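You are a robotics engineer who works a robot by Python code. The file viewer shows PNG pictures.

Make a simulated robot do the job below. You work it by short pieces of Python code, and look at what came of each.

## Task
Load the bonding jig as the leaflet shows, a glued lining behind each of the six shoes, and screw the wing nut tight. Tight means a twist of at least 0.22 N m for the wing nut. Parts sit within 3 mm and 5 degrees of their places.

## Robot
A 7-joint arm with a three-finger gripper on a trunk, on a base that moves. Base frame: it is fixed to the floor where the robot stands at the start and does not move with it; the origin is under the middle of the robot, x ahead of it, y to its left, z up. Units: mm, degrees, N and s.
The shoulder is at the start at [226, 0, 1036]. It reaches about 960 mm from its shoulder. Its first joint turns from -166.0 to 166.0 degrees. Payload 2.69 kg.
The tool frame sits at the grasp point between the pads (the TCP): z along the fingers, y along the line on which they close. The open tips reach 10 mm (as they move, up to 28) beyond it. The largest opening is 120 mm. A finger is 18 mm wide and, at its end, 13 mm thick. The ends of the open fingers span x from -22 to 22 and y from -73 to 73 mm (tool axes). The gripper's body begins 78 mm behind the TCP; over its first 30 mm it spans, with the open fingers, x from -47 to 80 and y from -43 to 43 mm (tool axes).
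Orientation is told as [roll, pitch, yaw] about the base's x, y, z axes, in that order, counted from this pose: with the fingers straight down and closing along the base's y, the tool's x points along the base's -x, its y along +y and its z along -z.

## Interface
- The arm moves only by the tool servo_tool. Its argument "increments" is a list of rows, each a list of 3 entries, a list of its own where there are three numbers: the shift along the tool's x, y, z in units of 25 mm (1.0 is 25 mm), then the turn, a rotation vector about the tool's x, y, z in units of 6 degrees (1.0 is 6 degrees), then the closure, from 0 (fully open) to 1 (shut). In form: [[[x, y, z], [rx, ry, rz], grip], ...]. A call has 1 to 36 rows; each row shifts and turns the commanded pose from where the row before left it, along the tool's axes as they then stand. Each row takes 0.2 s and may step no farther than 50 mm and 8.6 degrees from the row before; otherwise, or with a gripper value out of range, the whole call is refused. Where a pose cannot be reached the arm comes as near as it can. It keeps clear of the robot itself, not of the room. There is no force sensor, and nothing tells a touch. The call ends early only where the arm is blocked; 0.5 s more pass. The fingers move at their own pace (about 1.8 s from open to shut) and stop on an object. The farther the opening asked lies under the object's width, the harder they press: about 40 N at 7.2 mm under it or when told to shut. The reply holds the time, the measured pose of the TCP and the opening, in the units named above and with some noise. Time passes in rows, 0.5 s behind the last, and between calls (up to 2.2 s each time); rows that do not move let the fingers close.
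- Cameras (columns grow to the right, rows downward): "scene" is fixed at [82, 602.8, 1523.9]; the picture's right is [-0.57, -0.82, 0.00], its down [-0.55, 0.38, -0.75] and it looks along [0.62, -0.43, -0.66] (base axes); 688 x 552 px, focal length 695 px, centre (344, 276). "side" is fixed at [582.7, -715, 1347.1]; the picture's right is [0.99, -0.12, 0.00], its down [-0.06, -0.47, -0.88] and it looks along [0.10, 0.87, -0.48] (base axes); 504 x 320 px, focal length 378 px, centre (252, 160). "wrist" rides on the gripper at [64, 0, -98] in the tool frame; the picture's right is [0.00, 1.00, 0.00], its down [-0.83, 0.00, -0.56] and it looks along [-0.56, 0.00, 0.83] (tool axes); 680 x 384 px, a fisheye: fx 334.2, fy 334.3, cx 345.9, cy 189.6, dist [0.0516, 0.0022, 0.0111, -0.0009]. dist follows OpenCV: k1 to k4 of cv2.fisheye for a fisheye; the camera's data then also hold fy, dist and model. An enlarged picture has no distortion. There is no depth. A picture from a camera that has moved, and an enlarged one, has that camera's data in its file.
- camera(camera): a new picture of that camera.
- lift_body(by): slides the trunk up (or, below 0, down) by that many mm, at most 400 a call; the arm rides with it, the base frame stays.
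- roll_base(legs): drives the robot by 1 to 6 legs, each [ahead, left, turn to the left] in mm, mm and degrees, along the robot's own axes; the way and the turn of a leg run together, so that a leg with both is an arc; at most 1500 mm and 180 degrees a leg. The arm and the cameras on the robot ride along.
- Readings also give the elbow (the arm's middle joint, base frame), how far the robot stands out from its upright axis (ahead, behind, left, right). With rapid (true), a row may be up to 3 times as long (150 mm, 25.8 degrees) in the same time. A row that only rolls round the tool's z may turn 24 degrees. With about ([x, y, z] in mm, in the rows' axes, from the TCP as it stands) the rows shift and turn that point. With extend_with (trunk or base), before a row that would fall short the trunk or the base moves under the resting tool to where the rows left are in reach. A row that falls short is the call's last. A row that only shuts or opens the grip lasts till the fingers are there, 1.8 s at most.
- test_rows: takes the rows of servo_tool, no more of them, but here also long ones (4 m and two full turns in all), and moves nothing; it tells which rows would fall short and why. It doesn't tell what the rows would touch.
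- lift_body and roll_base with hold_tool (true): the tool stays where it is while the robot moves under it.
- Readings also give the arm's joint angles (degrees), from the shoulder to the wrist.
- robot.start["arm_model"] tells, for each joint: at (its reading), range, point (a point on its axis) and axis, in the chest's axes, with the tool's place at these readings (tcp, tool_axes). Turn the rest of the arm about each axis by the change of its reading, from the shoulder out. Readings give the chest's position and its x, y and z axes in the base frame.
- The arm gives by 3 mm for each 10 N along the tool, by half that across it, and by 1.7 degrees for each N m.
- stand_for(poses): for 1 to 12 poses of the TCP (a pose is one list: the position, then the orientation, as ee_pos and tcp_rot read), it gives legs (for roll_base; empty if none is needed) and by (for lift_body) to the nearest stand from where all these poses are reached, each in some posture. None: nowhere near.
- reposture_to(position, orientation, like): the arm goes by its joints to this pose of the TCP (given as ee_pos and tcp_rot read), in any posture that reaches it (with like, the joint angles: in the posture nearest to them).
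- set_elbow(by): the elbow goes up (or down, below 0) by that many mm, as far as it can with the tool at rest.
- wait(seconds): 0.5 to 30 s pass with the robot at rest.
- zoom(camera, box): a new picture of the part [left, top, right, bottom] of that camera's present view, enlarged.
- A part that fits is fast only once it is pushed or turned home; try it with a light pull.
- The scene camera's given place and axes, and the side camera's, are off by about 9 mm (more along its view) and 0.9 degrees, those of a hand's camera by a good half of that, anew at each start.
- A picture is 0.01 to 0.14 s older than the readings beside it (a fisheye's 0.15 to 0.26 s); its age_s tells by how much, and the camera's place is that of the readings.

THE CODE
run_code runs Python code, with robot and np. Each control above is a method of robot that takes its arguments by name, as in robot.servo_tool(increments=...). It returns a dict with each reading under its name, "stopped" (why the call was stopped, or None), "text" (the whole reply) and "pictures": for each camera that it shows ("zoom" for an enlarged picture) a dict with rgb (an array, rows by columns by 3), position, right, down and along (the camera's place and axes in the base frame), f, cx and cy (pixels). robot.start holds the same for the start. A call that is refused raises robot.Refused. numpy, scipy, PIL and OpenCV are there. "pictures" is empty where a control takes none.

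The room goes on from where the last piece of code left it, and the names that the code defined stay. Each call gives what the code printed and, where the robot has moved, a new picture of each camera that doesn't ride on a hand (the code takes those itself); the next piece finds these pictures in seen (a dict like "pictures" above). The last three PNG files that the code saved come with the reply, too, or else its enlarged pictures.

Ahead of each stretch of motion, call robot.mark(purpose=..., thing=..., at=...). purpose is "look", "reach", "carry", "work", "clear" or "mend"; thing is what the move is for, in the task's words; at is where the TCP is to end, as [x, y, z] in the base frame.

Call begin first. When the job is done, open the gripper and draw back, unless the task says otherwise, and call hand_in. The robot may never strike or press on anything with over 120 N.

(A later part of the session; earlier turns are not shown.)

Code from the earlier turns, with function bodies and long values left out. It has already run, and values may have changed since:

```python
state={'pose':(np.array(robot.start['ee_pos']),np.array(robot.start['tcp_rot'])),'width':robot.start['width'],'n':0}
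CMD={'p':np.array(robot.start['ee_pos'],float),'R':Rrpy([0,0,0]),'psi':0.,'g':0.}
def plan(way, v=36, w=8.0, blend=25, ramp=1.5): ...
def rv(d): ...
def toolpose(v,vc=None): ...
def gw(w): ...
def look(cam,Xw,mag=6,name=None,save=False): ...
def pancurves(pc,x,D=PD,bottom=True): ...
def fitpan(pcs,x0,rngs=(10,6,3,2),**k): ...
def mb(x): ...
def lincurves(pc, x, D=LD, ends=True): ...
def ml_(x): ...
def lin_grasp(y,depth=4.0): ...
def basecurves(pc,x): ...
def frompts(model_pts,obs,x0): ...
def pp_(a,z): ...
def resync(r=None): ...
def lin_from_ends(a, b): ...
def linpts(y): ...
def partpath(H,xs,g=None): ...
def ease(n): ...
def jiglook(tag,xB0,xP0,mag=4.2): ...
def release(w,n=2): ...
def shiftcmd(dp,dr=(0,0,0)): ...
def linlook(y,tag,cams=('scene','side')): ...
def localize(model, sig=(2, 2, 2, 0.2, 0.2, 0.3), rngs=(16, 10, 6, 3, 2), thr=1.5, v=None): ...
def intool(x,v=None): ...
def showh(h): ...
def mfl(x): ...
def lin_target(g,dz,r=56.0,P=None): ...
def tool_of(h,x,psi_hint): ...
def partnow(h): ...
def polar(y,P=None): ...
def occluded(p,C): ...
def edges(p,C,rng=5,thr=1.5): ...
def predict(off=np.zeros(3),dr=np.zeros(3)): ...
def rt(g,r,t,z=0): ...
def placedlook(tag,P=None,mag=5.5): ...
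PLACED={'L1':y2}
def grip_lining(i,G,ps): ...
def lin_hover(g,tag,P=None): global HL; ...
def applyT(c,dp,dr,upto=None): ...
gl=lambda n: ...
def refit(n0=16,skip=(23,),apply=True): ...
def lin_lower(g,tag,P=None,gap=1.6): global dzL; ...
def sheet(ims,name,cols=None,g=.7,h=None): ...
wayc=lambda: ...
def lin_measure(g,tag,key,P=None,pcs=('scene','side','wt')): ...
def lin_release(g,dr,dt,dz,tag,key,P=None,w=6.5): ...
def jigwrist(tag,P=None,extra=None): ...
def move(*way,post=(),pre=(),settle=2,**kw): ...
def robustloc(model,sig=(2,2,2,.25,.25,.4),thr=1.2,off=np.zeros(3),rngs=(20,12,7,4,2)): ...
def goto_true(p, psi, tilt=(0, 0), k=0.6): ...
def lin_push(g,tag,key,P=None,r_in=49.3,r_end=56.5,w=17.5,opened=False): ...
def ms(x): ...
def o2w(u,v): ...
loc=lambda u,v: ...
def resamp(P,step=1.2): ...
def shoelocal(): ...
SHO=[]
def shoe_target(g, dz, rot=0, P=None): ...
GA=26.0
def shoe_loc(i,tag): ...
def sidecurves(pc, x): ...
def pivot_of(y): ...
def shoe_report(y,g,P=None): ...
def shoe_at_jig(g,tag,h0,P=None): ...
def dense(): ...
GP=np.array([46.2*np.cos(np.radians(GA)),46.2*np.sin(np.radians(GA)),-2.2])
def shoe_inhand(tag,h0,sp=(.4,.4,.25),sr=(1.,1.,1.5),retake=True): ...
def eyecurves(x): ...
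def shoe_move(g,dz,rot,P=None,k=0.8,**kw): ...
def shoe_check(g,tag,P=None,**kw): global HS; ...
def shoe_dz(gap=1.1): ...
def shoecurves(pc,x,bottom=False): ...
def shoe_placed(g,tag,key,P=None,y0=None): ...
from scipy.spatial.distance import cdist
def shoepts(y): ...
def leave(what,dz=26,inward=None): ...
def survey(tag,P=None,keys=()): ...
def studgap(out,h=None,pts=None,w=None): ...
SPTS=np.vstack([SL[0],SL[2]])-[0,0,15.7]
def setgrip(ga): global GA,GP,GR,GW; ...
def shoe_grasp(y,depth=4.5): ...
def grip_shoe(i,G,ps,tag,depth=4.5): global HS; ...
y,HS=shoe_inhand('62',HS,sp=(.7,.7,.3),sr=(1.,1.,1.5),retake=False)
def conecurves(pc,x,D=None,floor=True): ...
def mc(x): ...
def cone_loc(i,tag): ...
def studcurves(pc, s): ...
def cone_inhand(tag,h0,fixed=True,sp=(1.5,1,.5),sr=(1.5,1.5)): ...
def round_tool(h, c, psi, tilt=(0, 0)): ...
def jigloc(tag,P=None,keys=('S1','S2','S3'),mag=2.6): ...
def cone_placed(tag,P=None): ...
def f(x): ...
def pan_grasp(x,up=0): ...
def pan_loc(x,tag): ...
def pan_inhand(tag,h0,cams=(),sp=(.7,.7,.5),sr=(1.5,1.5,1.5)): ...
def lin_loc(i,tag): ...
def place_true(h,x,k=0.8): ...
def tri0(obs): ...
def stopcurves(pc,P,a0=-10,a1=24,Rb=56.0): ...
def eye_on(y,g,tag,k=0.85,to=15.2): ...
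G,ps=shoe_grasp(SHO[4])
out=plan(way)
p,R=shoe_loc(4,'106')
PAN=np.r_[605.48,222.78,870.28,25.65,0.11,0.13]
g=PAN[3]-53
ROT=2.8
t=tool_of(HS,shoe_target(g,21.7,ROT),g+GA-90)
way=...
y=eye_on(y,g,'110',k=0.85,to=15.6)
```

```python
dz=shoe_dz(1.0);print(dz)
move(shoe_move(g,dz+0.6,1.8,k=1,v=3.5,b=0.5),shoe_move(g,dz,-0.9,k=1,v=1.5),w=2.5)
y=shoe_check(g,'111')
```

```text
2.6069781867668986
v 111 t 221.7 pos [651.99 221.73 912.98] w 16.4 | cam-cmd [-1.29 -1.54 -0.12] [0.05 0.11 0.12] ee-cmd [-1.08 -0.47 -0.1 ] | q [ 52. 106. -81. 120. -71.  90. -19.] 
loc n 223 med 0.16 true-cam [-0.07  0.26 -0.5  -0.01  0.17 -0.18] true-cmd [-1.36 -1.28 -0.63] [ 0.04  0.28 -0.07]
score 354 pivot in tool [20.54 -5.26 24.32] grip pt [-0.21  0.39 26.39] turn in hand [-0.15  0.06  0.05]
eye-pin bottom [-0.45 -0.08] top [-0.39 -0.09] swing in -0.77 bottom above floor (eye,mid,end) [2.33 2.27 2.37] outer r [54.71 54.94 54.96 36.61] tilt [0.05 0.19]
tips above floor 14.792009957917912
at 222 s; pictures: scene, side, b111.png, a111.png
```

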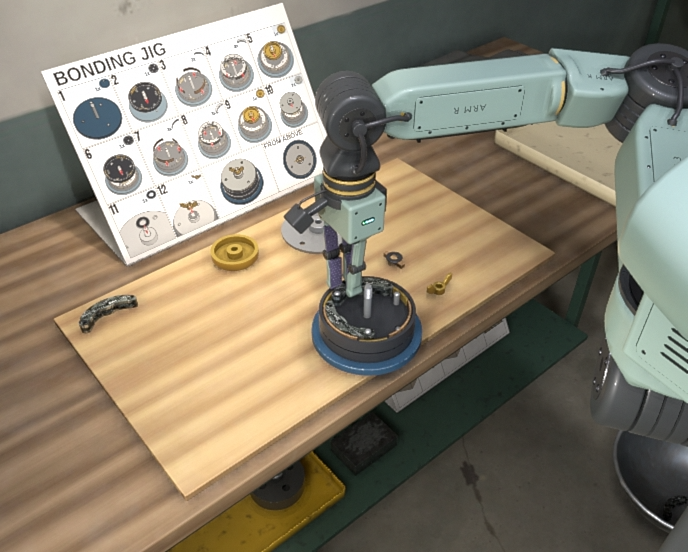

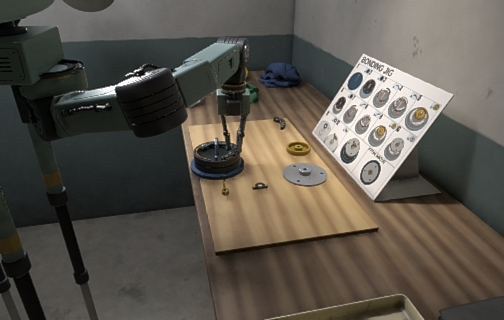

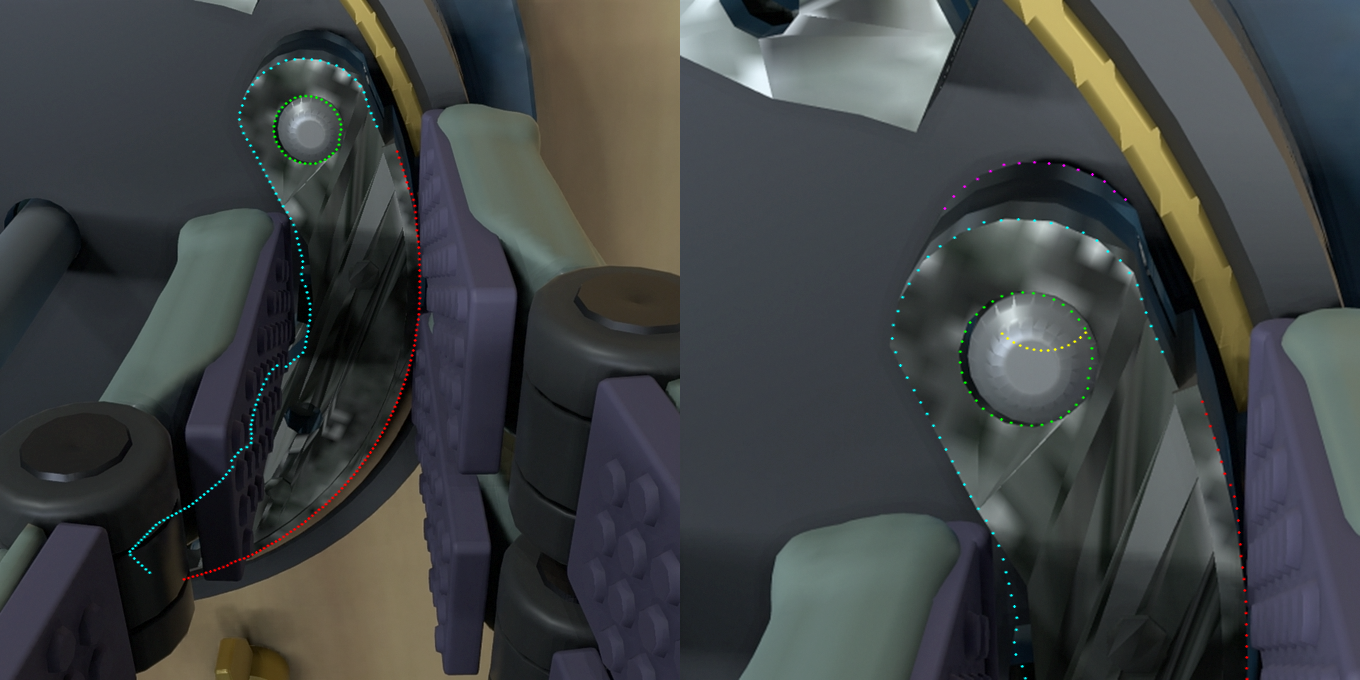

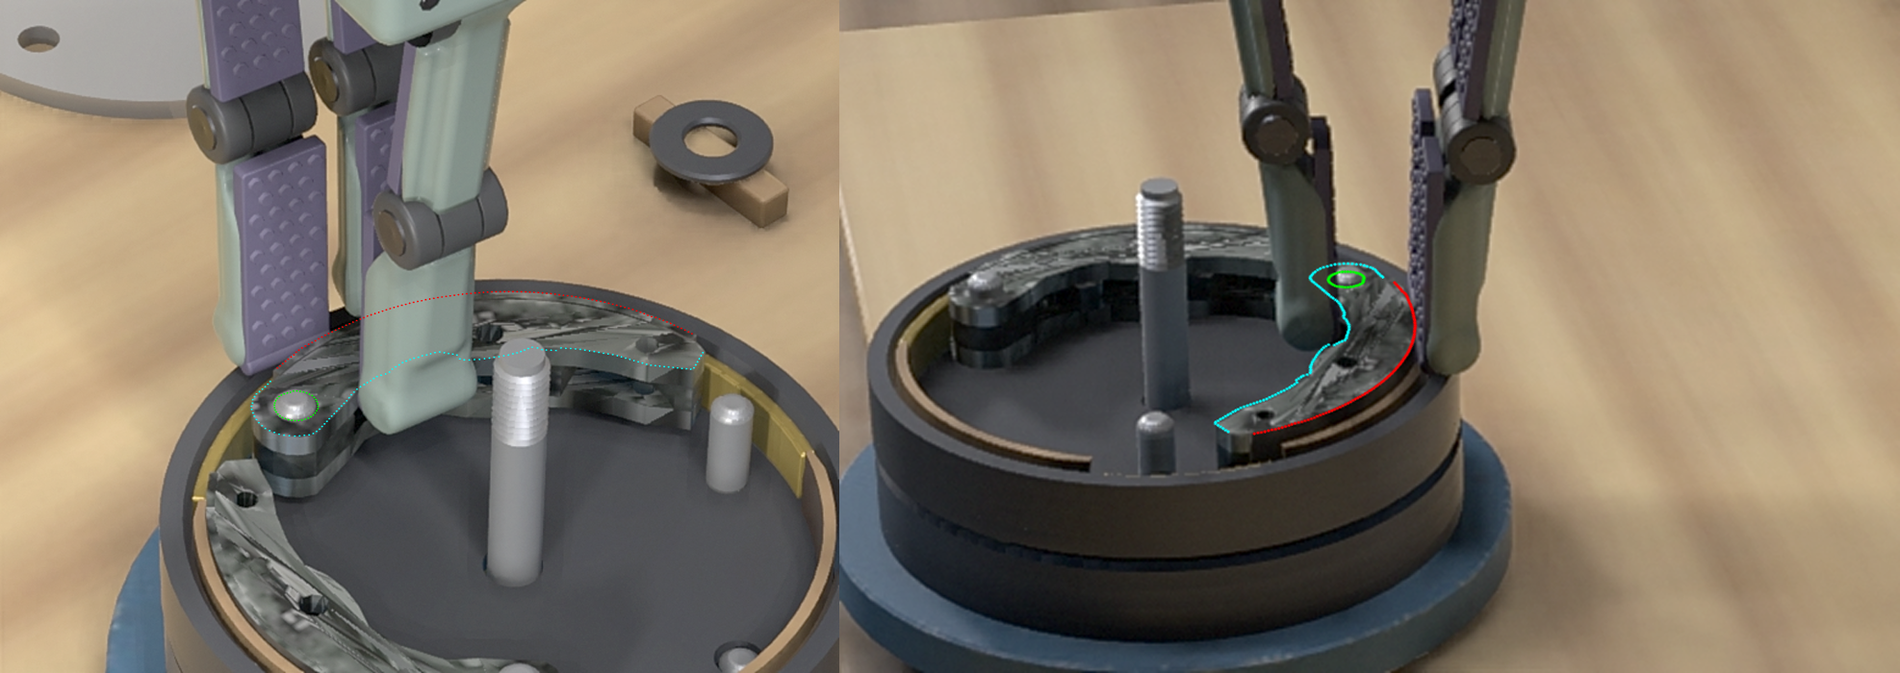

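```python
robot.mark(purpose='clear',thing='fifth shoe',at=list(map(float,CMD['p'])))
release(22.5)
y=shoe_placed(g,'112','S5')
```

```text
v 112 t 222.5 pos [651.9  221.73 912.98] w 21.7 | cam-cmd [-1.38 -1.54 -0.12] [0.05 0.1  0.12] ee-cmd [-1.18 -0.37 -0.  ] | q [ 52. 106. -81. 120. -71.  90. -19.] 
loc n 232 med 0.16 true-cam [-0.1   0.24 -0.46  0.03  0.13 -0.23] true-cmd [-1.48 -1.3  -0.59] [ 0.08  0.24 -0.11]
score 320
eye-pin bottom [-0.32 -0.05] top [-0.37  0.02] swing in -0.83 bottom above floor (eye,mid,end) [0.02 0.23 0.22] outer r [54.76 54.94 54.91 36.61] tilt [-0.24 -0.19]
at 223 s; pictures: scene, side, a112.png
```

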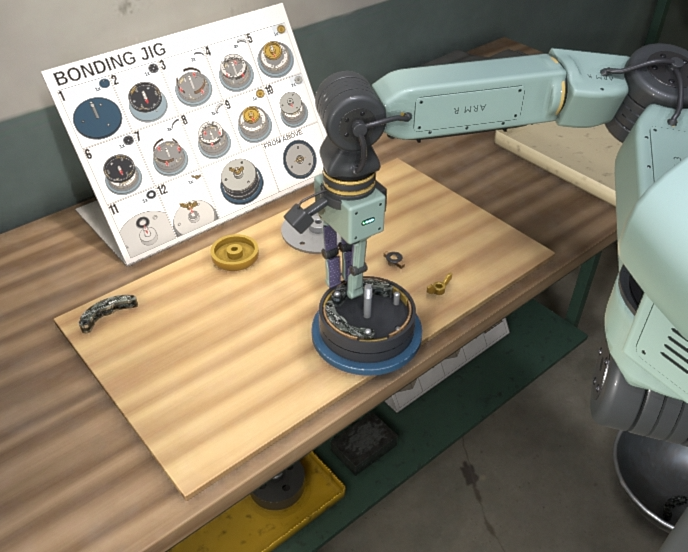

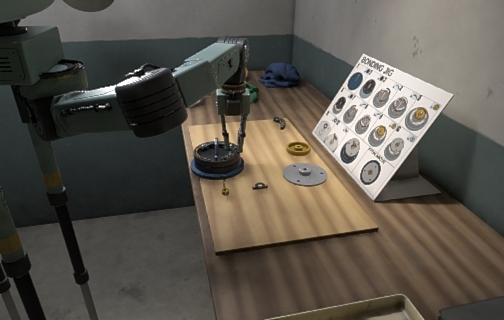

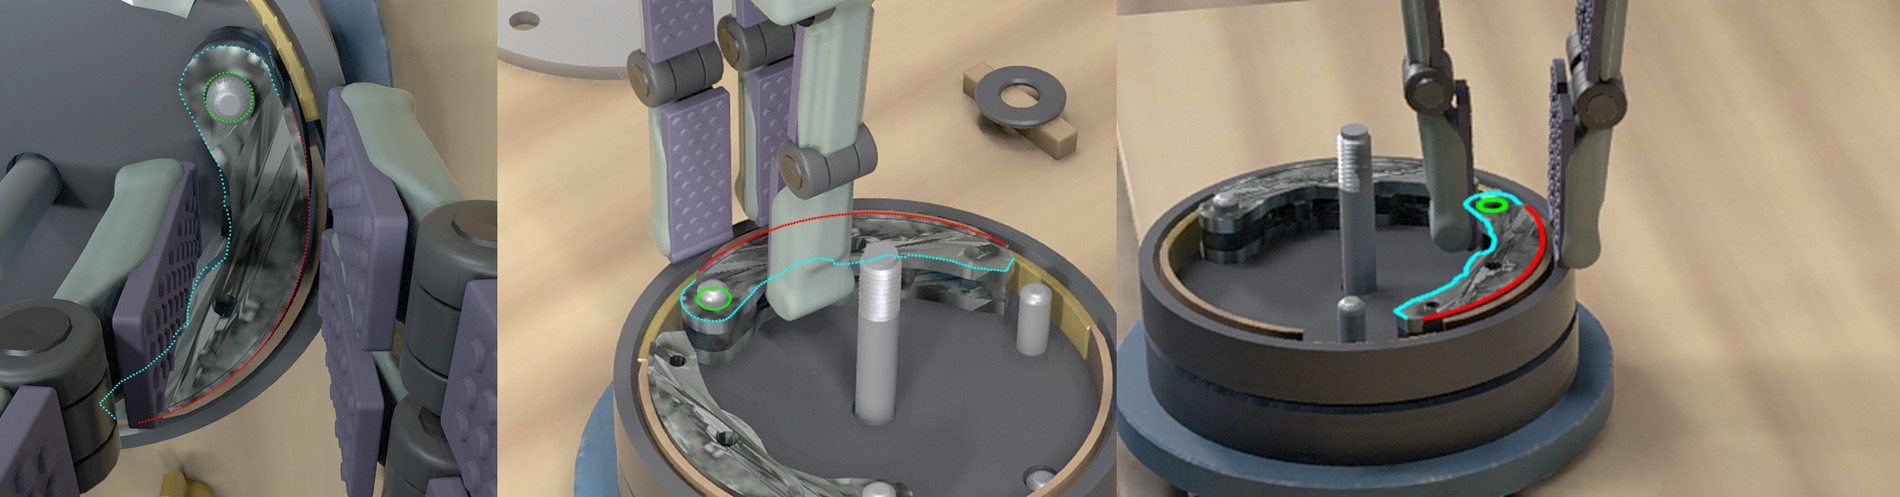

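```python
G,ps=shoe_grasp(SHO[5]);print(G,ps)
way=[dict(dp=[0,0,26],v=12,b=8),dict(p=[740,370,938],psi=-78,g=gw(27),b=30),dict(p=G+[-8,-10,45],psi=ps,tilt=(0,0),b=22),dict(p=G+[0,0,9],v=16)]
out=plan(way);print(len(out),studgap(out));assert studgap(out)>5
robot.mark(purpose='reach',thing='sixth shoe',at=list(map(float,G)))
move(*way,check=True)
p,R=shoe_loc(5,'113');print(p-G)
placedlook('113');x=fitpan(['scene113','side113'],PAN,rngs=(3,2));lin_measure(-147.2,'113','L5',pcs=('scene','side'))
```

```text
[840.66 521.49 871.59] -61.92047860192033
16 17.104354962014774
v 113 t 226.2 pos [841.06 520.42 878.95] w 27.2 | cam-cmd [ 0.39 -1.07 -1.64] [-0.03 -0.05  0.25] ee-cmd [ 0.44 -1.49 -1.09] | q [-12.  99. -95.  41. -81.  94. -65.] 
loc n 169 med 0.12 true-cam [ 1.01 -0.77  0.71  0.03  0.01 -0.42] true-cmd [ 1.41 -1.84 -0.92] [ 0.   -0.04 -0.16]
[ 1.41 -1.84  8.08]
fit n 428 med 0.39 [605.46 222.94 870.27  25.77   0.11   0.24]
score 120
lining inner r (cw end, mid, ccw end) [55.29 55.41 55.47] angle -146.7 bottom above floor [0.11 0.11 0.11] tilt [0. 0.]
at 226 s; pictures: scene, side, b113.png, a113.png
```

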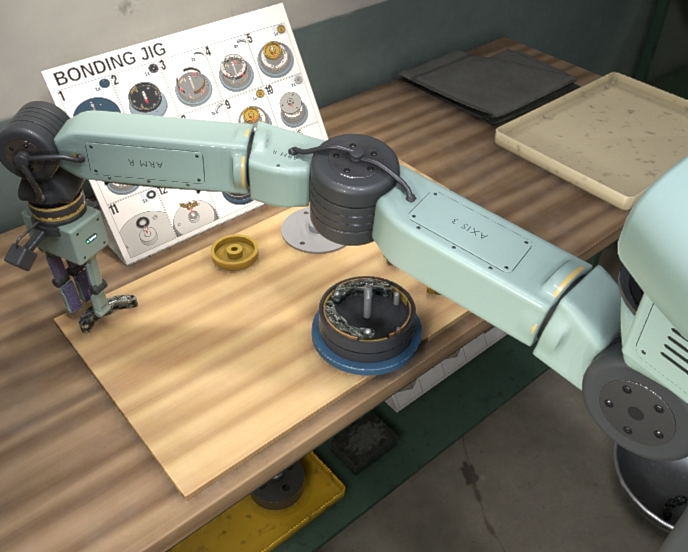

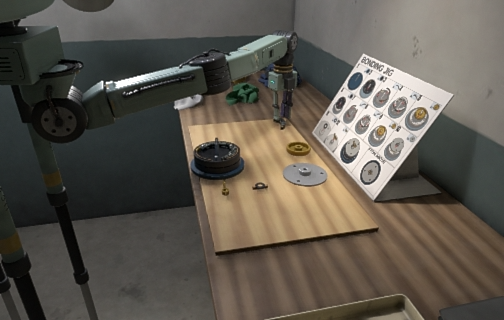

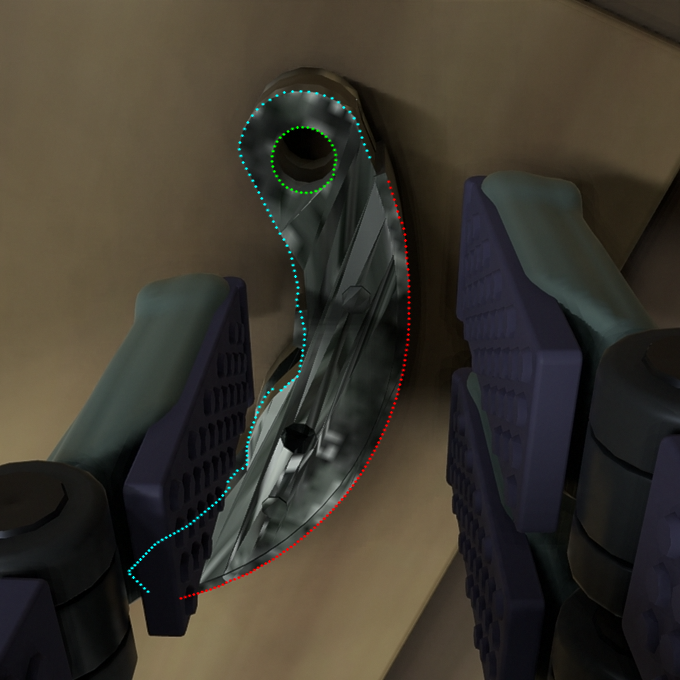

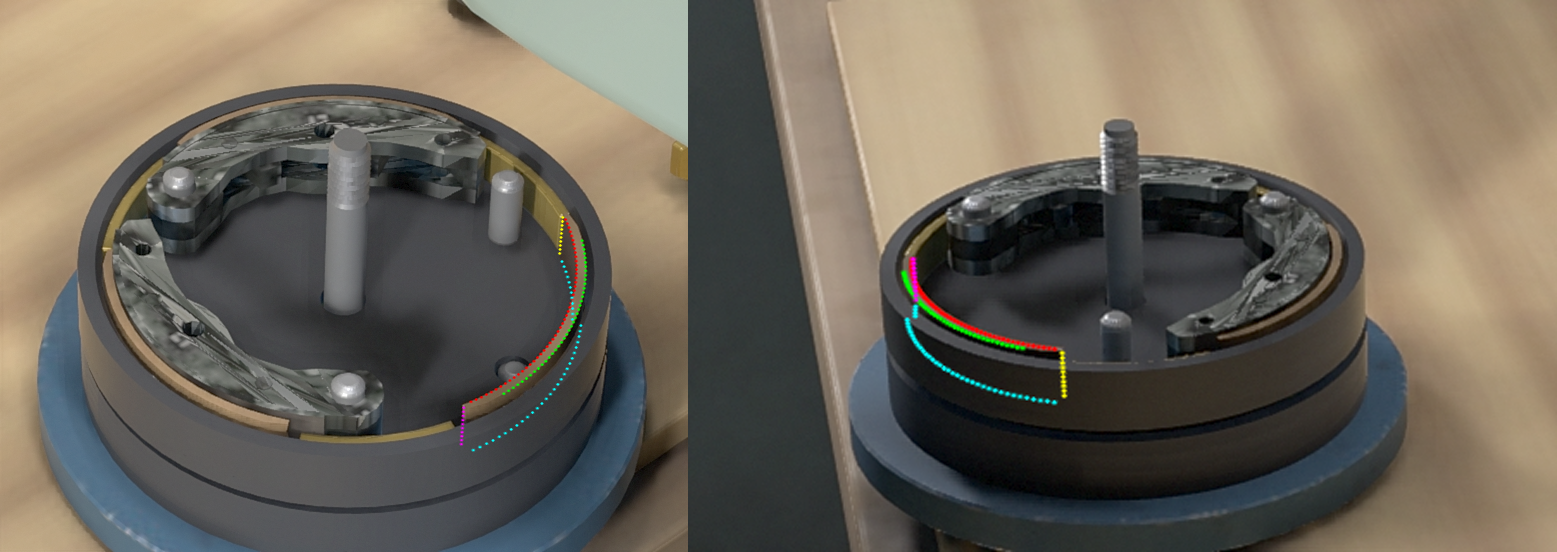

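```python
PAN=np.r_[605.45,222.88,870.28,25.7,0.11,0.13]
grip_shoe(5,G,ps,'114')
dr=rv([0,0,-1.0]);gpt=HS[0]+HS[1]@GP;HS=(gpt+dr@(HS[0]-gpt),dr@HS[1])
g=PAN[3]-173;ROT=1.3
t=tool_of(HS,shoe_target(g,21.9,ROT),g+GA-90);print(t)
way=[dict(dp=[0,0,22],v=14,b=12),dict(p=[720,360,978],psi=-135,b=40),dict(p=t['p']+[4,6,47],psi=t['psi']+4,tilt=t['tilt'],b=16),dict(p=t['p']+[0,0,8],psi=t['psi'],v=16,b=3),dict(p=t['p'],v=6)]
print(studgap(plan(way),HS,SPTS,16.3));assert studgap(plan(way),HS,SPTS,16.3)>8
robot.mark(purpose='carry',thing='sixth shoe',at=list(map(float,t['p']-[0,0,19])))
move(*way,check=True)
y=shoe_check(g,'116',sp=(.7,.7,.3),sr=(1.5,1.5,1.5))
print('gap to neighbours',cdist(shoepts(y),shoepts(PLACED['S4'])).min(),cdist(shoepts(y),shoepts(PLACED['S5'])).min())
```

```text
v 114 t 227.3 pos [839.85 520.48 870.3 ] w 27.2 | cam-cmd [ 0.31 -2.48 -2.03] [-0.11 -0.02  0.12] ee-cmd [ 0.06 -2.46 -1.63] | q [-12.  98. -95.  42. -81.  93. -64.] 
loc n 176 med 0.15 true-cam [-0.35  1.34 -0.06  0.05  0.02  0.09] true-cmd [-0.04 -1.13 -2.09] [-0.06 -0.01  0.21]
tool-G [-1.16  0.34 -1.35] depth 5.851171594274774
v 115 t 228.5 pos [839.88 520.41 870.39] w 16.4 | cam-cmd [ 0.34 -2.54 -1.94] [-0.09 -0.02  0.14] ee-cmd [ 0.16 -2.46 -1.53] | q [-12.  98. -95.  42. -81.  93. -64.] 
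{'p': array([582.84, 182.82, 929.72]), 'psi': np.float64(-213.25785781120695), 'tilt': array([0.06, 0.01])}
16.019947181873984
v 116 t 234.0 pos [580.29 183.04 929.37] w 16.4 | cam-cmd [-2.54  0.22 -0.35] [-0.09 -0.13  0.32] ee-cmd [-1.74 -0.52 -1.12] | q [ 65. 109. -74. 133. -66.  88. 104.] 
loc n 219 med 0.15 true-cam [-0.62 -0.77  0.17  0.24 -0.   -0.04] true-cmd [-3.16 -0.55 -0.18] [ 0.15 -0.13  0.29]
score 267 pivot in tool [20.08 -4.95 22.37] grip pt [-0.77  0.32 24.46] turn in hand [-0.31 -0.25  0.86]
eye-pin bottom [-2.77 -1.02] top [-2.71 -1.02] swing in 1.87 bottom above floor (eye,mid,end) [21.21 21.4  21.43] outer r [56.47 56.38 55.49 38.06] tilt [0.02 0.25]
tips above floor 31.855593339109305
gap to neighbours 4.48690853025862 7.306459567507942
at 234 s; pictures: scene, side, b114.png, b116.png, a116.png
```

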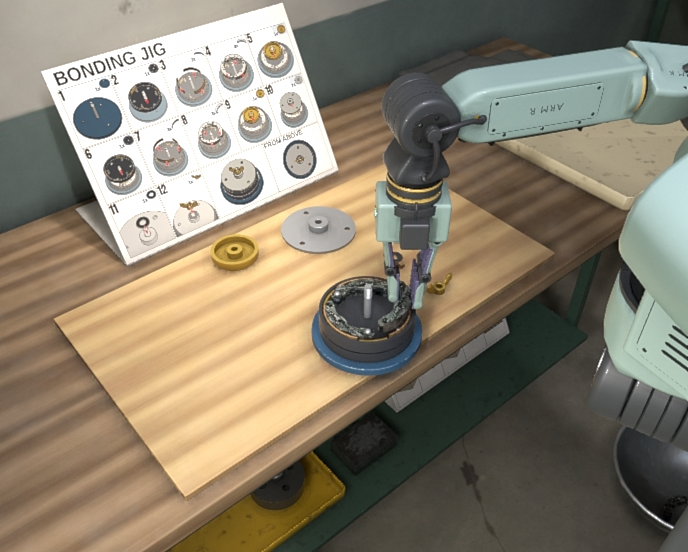

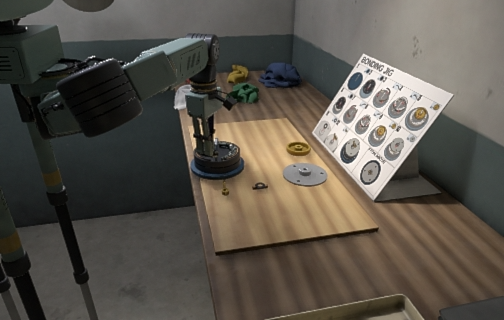

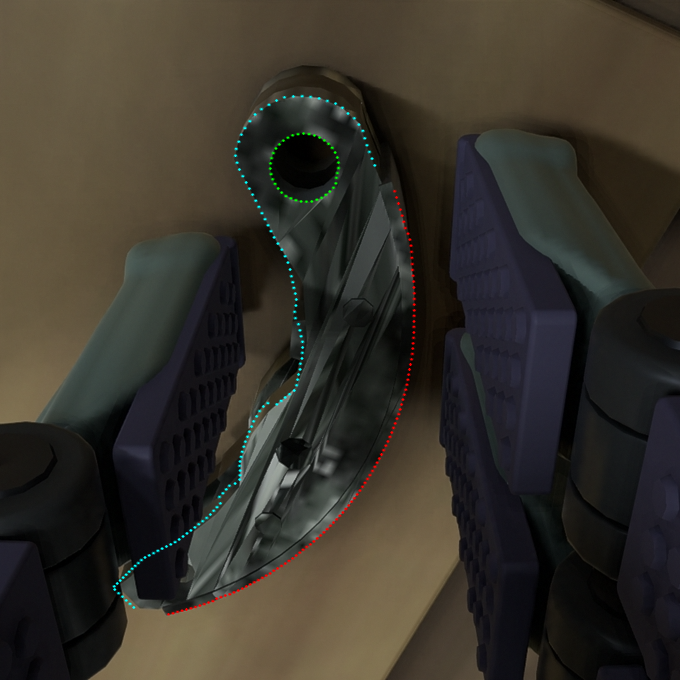

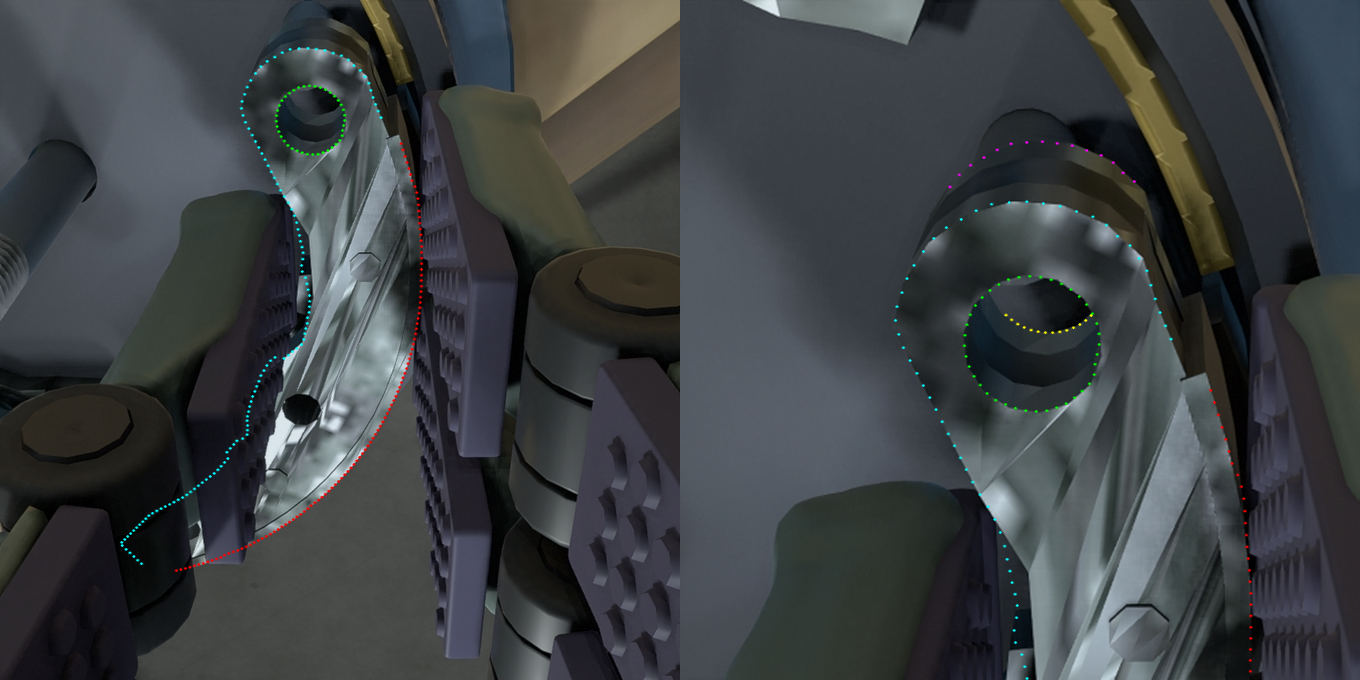

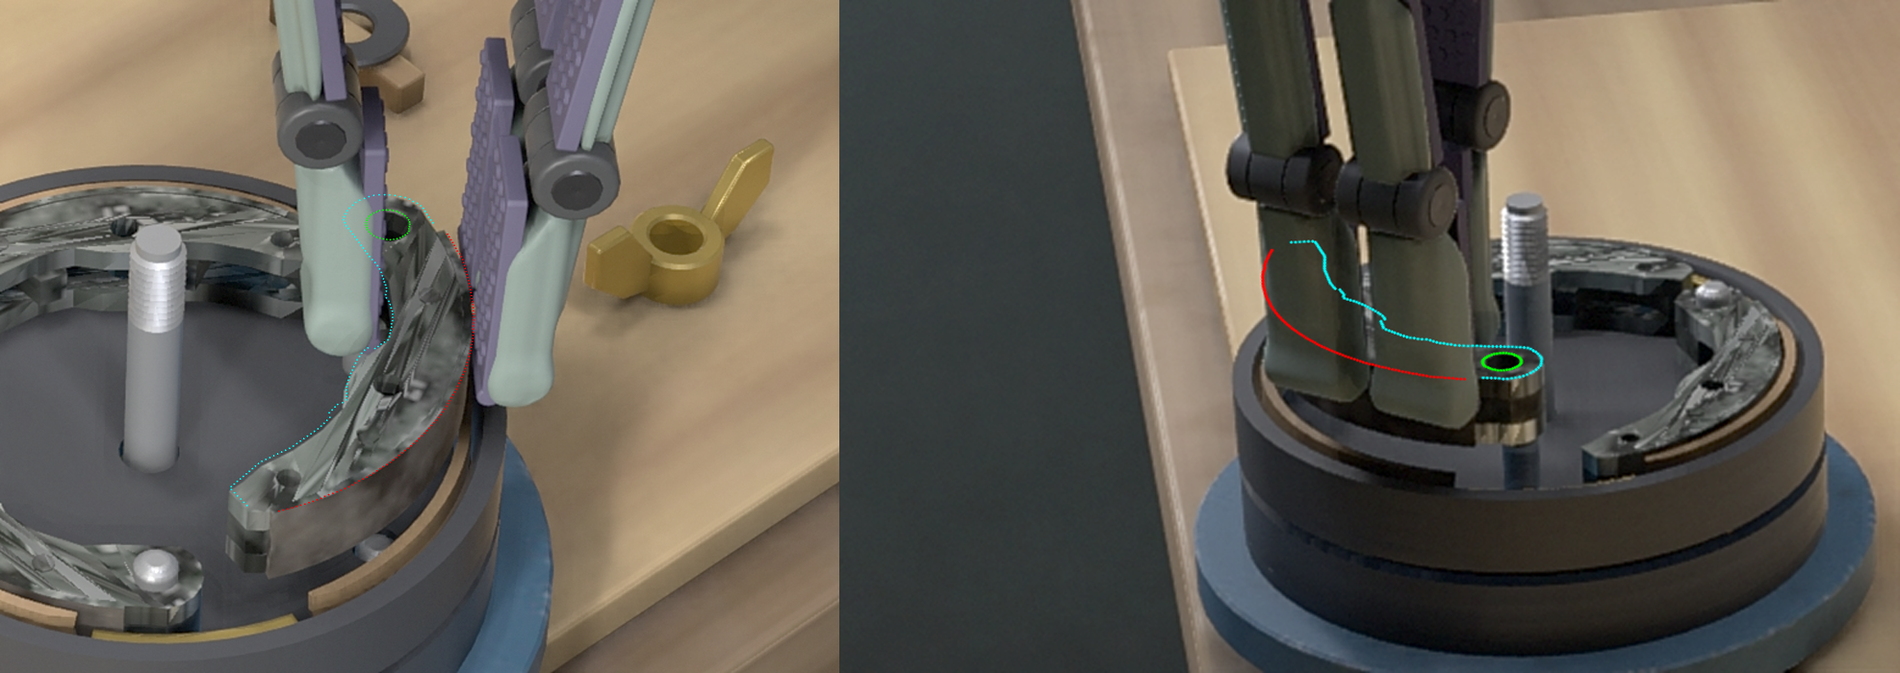

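```python
move(shoe_move(g,20.8,1.2,k=0.85,v=1.5))
y=shoe_check(g,'117')
print('gap to neighbours',cdist(shoepts(y),shoepts(PLACED['S4'])).min(),cdist(shoepts(y),shoepts(PLACED['S5'])).min())
```

```text
v 117 t 235.1 pos [583.65 182.9  928.24] w 16.4 | cam-cmd [-1.25 -0.64 -0.95] [-0.11  0.13  0.05] ee-cmd [-1.39 -0.54 -0.49] | q [ 64. 109. -75. 133. -66.  88. 103.] 
loc n 227 med 0.15 true-cam [-0.84  0.61  0.41  0.2   0.01 -0.22] true-cmd [-2.08 -0.03 -0.54] [ 0.09  0.13 -0.16]
score 271 pivot in tool [20.04 -4.94 22.46] grip pt [-0.8   0.36 24.61] turn in hand [ 0.26  0.1  -0.09]
eye-pin bottom [0.41 0.33] top [0.42 0.3 ] swing in 1.52 bottom above floor (eye,mid,end) [20.24 20.29 20.4 ] outer r [54.21 53.26 52.81 34.94] tilt [0.13 0.02]
tips above floor 30.965996097044467
gap to neighbours 2.1711789348442965 4.257432085348802
at 235 s; pictures: scene, side, b117.png, a117.png
```

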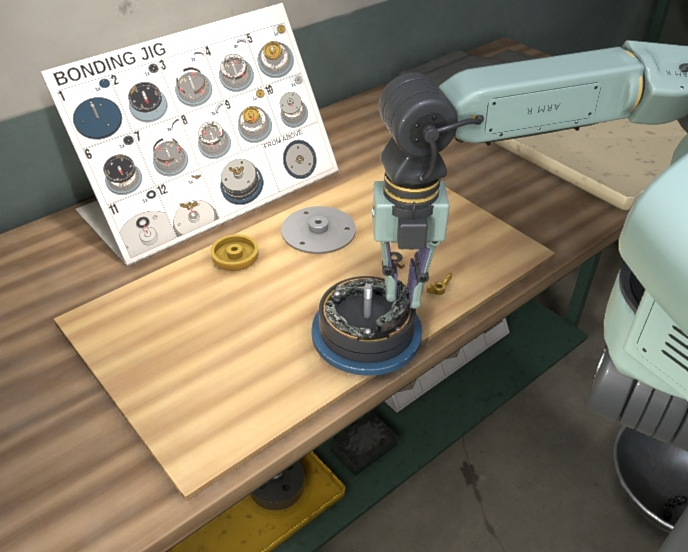

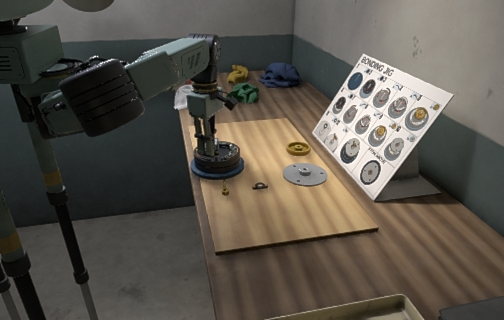

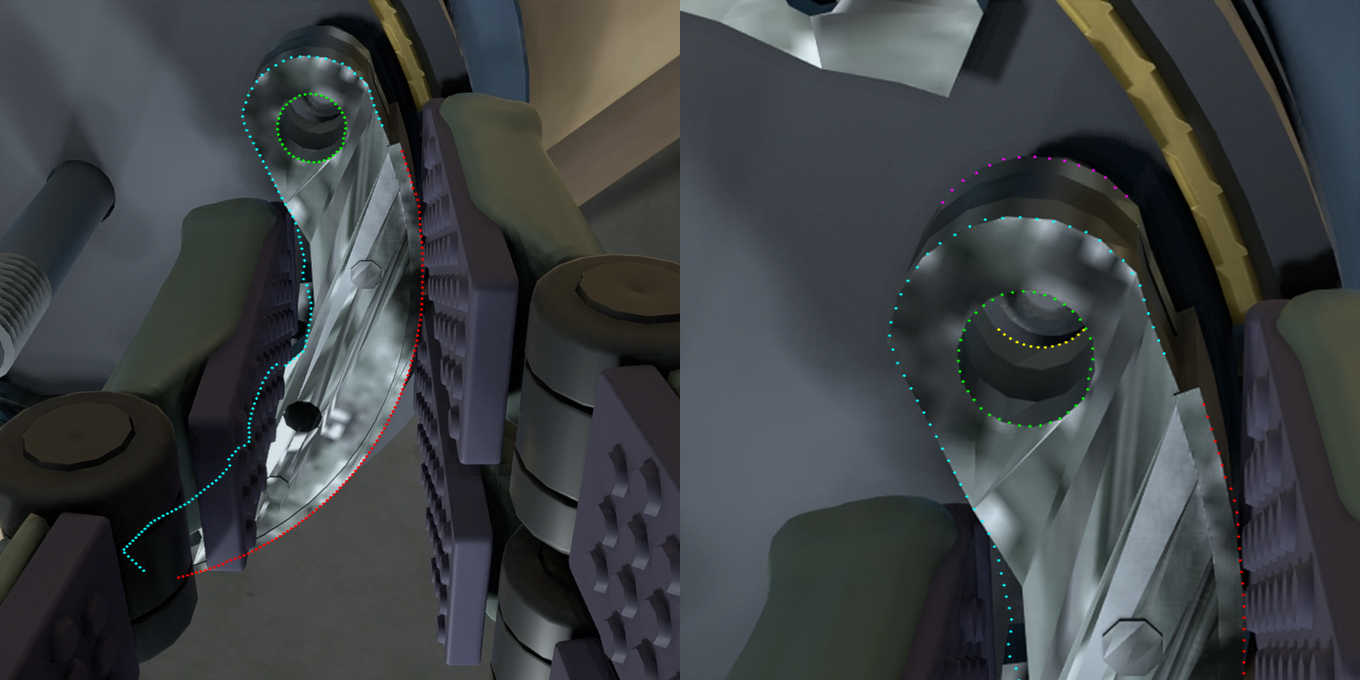

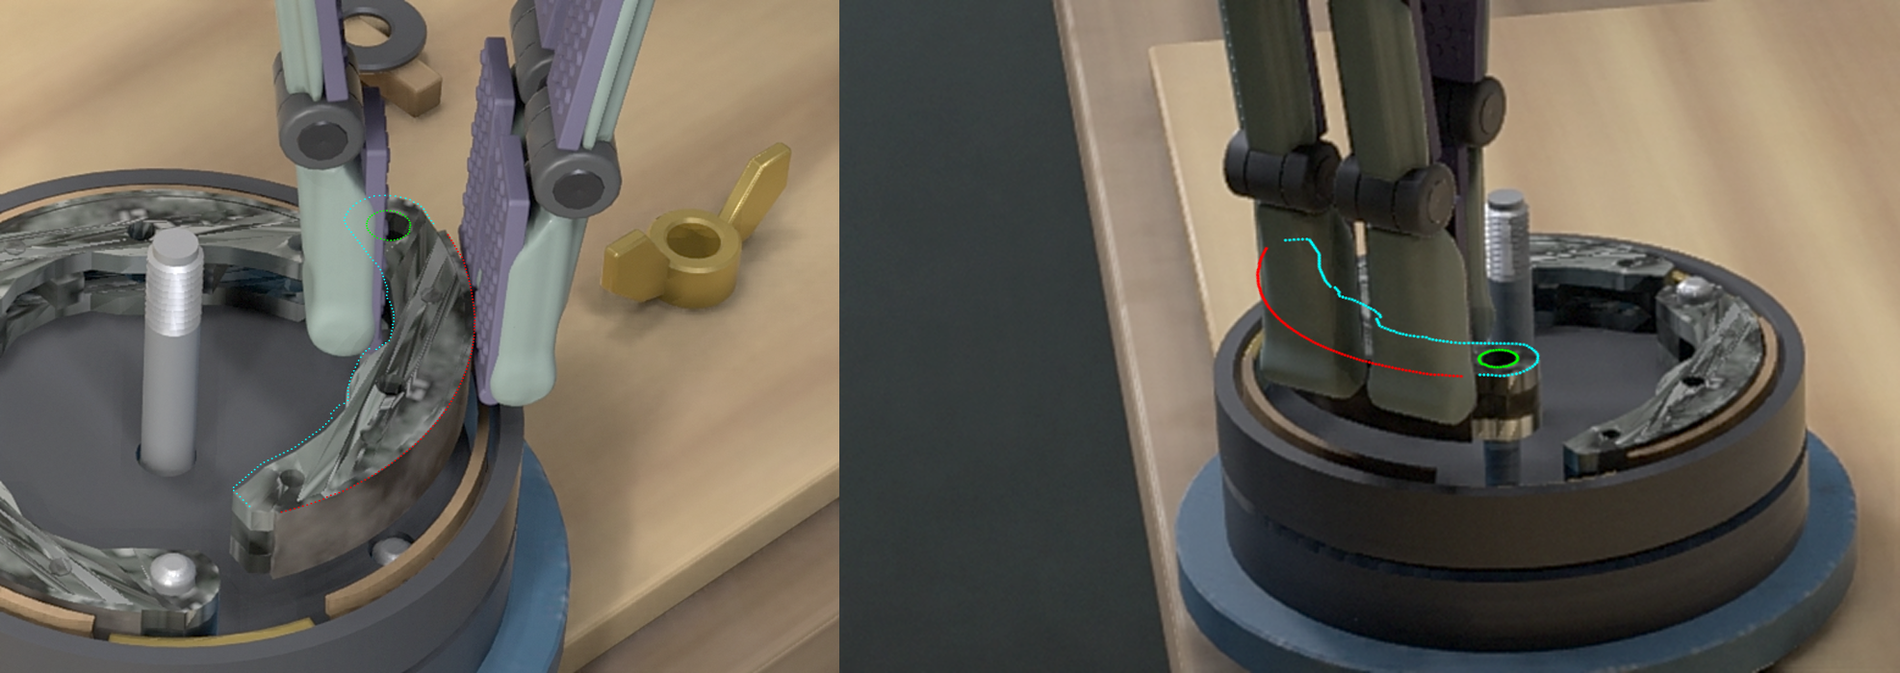

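```python
y=eye_on(y,g,'118',k=0.5,to=15.6)
print('gap to neighbours',cdist(shoepts(y),shoepts(PLACED['S4'])).min(),cdist(shoepts(y),shoepts(PLACED['S5'])).min())
```

```text
v 118 t 236.4 pos [584.64 182.53 923.63] w 16.4 | cam-cmd [-0.05 -0.84 -0.93] [-0.1   0.1   0.15] ee-cmd [ 0.71 -0.47 -1.16] | q [ 64. 108. -75. 133. -67.  88. 103.] 
loc n 234 med 0.17 true-cam [-0.97  0.05  0.47  0.2   0.05  0.68] true-cmd [-1.01 -0.79 -0.47] [0.1  0.15 0.82]
score 278 pivot in tool [20.05 -4.91 22.49] grip pt [-0.81  0.36 24.57] turn in hand [-0.39 -0.09  0.09]
eye-pin bottom [ 1.29 -0.35] top [ 1.38 -0.31] swing in 0.62 bottom above floor (eye,mid,end) [15.64 15.83 15.73] outer r [54.68 53.37 52.51 35.06] tilt [-0.15  0.32]
tips above floor 26.405176263711724
gap to neighbours 3.352095305508896 3.264528346133285
at 236 s; pictures: scene, side, b118.png, a118.png
```

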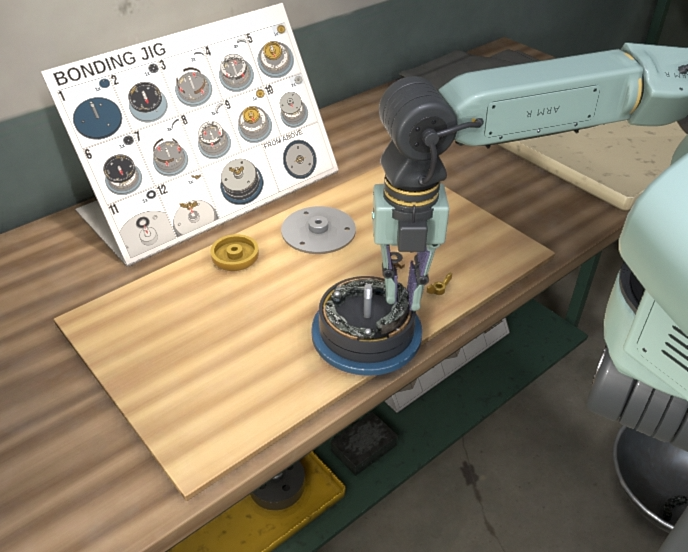

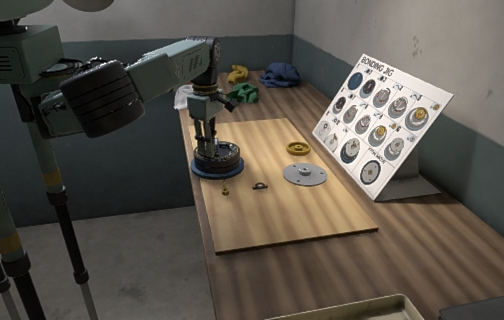

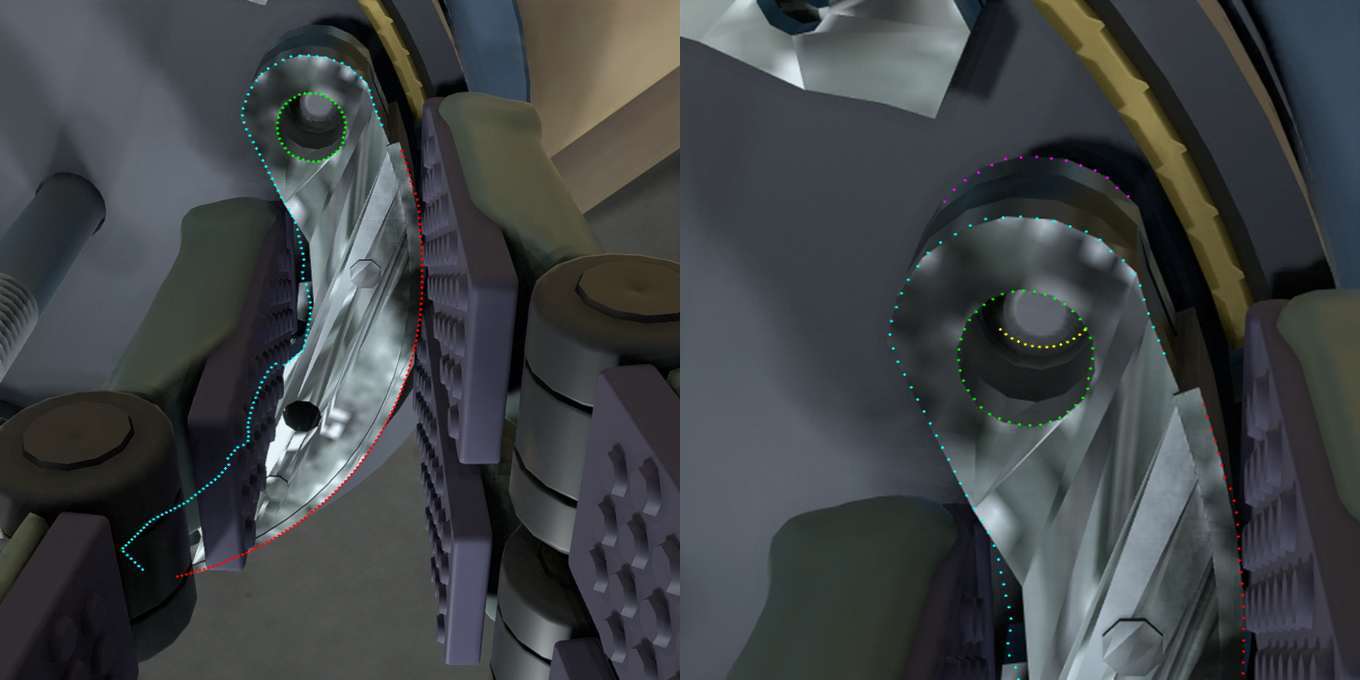

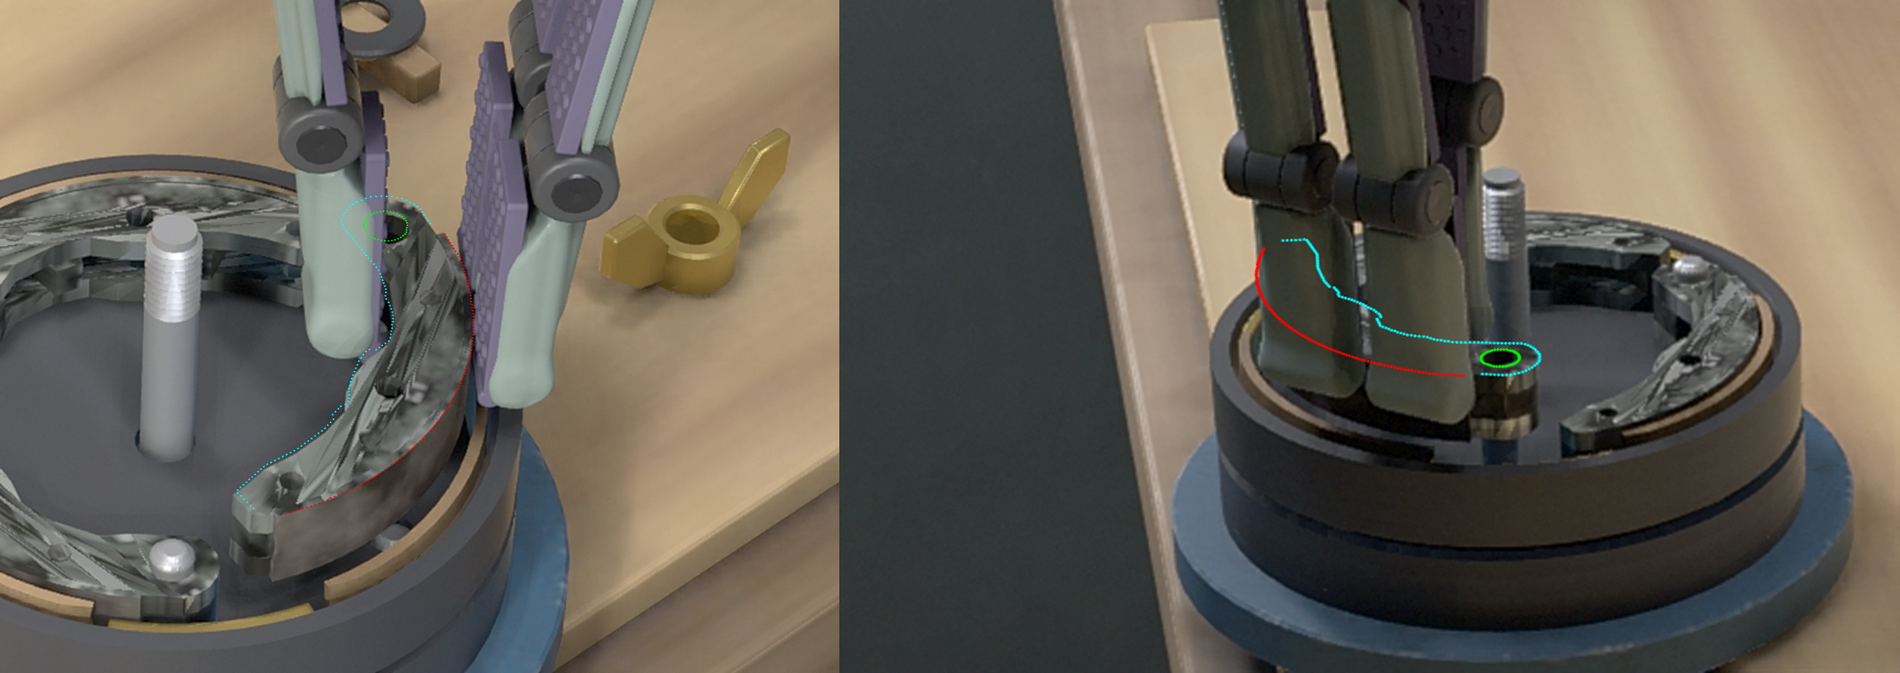

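```python
def jigwrist(tag,P=None,extra=None,retake=True):
    P=PAN if P is None else P
    v=state['n'];off=toolpose(v)[0]-CMD['p']
    if retake: look('wrist',np.r_[P[:2],P[2]+4],2.6,'wp'+tag);look('wrist',CMD['p']+[0,0,-30]+CMD['R'][:,0]*10,3.2,'wt'+tag)
    return robustloc(lambda:pancurves('wp'+tag,P)+pancurves('wt'+tag,P)+(extra() if extra else []),off=off,sig=(2,2,2,.25,.25,.05))
p,R=jigwrist('118',retake=False);y=partnow(HS);shoe_report(y,g)
dz=shoe_dz(0.9);print(dz)
move(shoe_move(g,dz+0.6,1.2,k=1,v=3.5,b=0.5),shoe_move(g,dz,-1.0,k=1,v=1.5),w=2.5)
y=shoe_check(g,'119')
```

```text
loc n 221 med 0.16 true-cam [-1.41  0.31  0.45  0.21  0.06  0.01] true-cmd [-1.46 -0.54 -0.49] [0.11 0.16 0.15]
eye-pin bottom [ 0.76 -0.32] top [ 0.85 -0.28] swing in 1.29 bottom above floor (eye,mid,end) [15.62 15.82 15.74] outer r [54.67 53.36 52.5  35.04] tilt [-0.13  0.34]
4.414914171207087
v 119 t 238.1 pos [582.84 182.75 912.11] w 16.4 | cam-cmd [-0.62 -0.05 -1.15] [-0.21 -0.03 -0.12] ee-cmd [-0.26 -0.31 -0.26] | q [ 64. 108. -77. 134. -69.  87. 102.] 
loc n 193 med 0.15 true-cam [-0.99 -0.04  0.44  0.28  0.05  0.01] true-cmd [-1.61 -0.1  -0.71] [ 0.06  0.02 -0.11]
score 278 pivot in tool [19.96 -4.91 22.81] grip pt [-0.91  0.39 24.65] turn in hand [-1.04 -0.42  0.01]
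eye-pin bottom [-0.39  0.17] top [-0.19  0.37] swing in -0.72 bottom above floor (eye,mid,end) [3.93 4.27 3.75] outer r [54.81 55.17 55.23 36.85] tilt [-0.73  0.74]
tips above floor 14.86417923957913
at 238 s; pictures: scene, side, b119.png, a119.png
```

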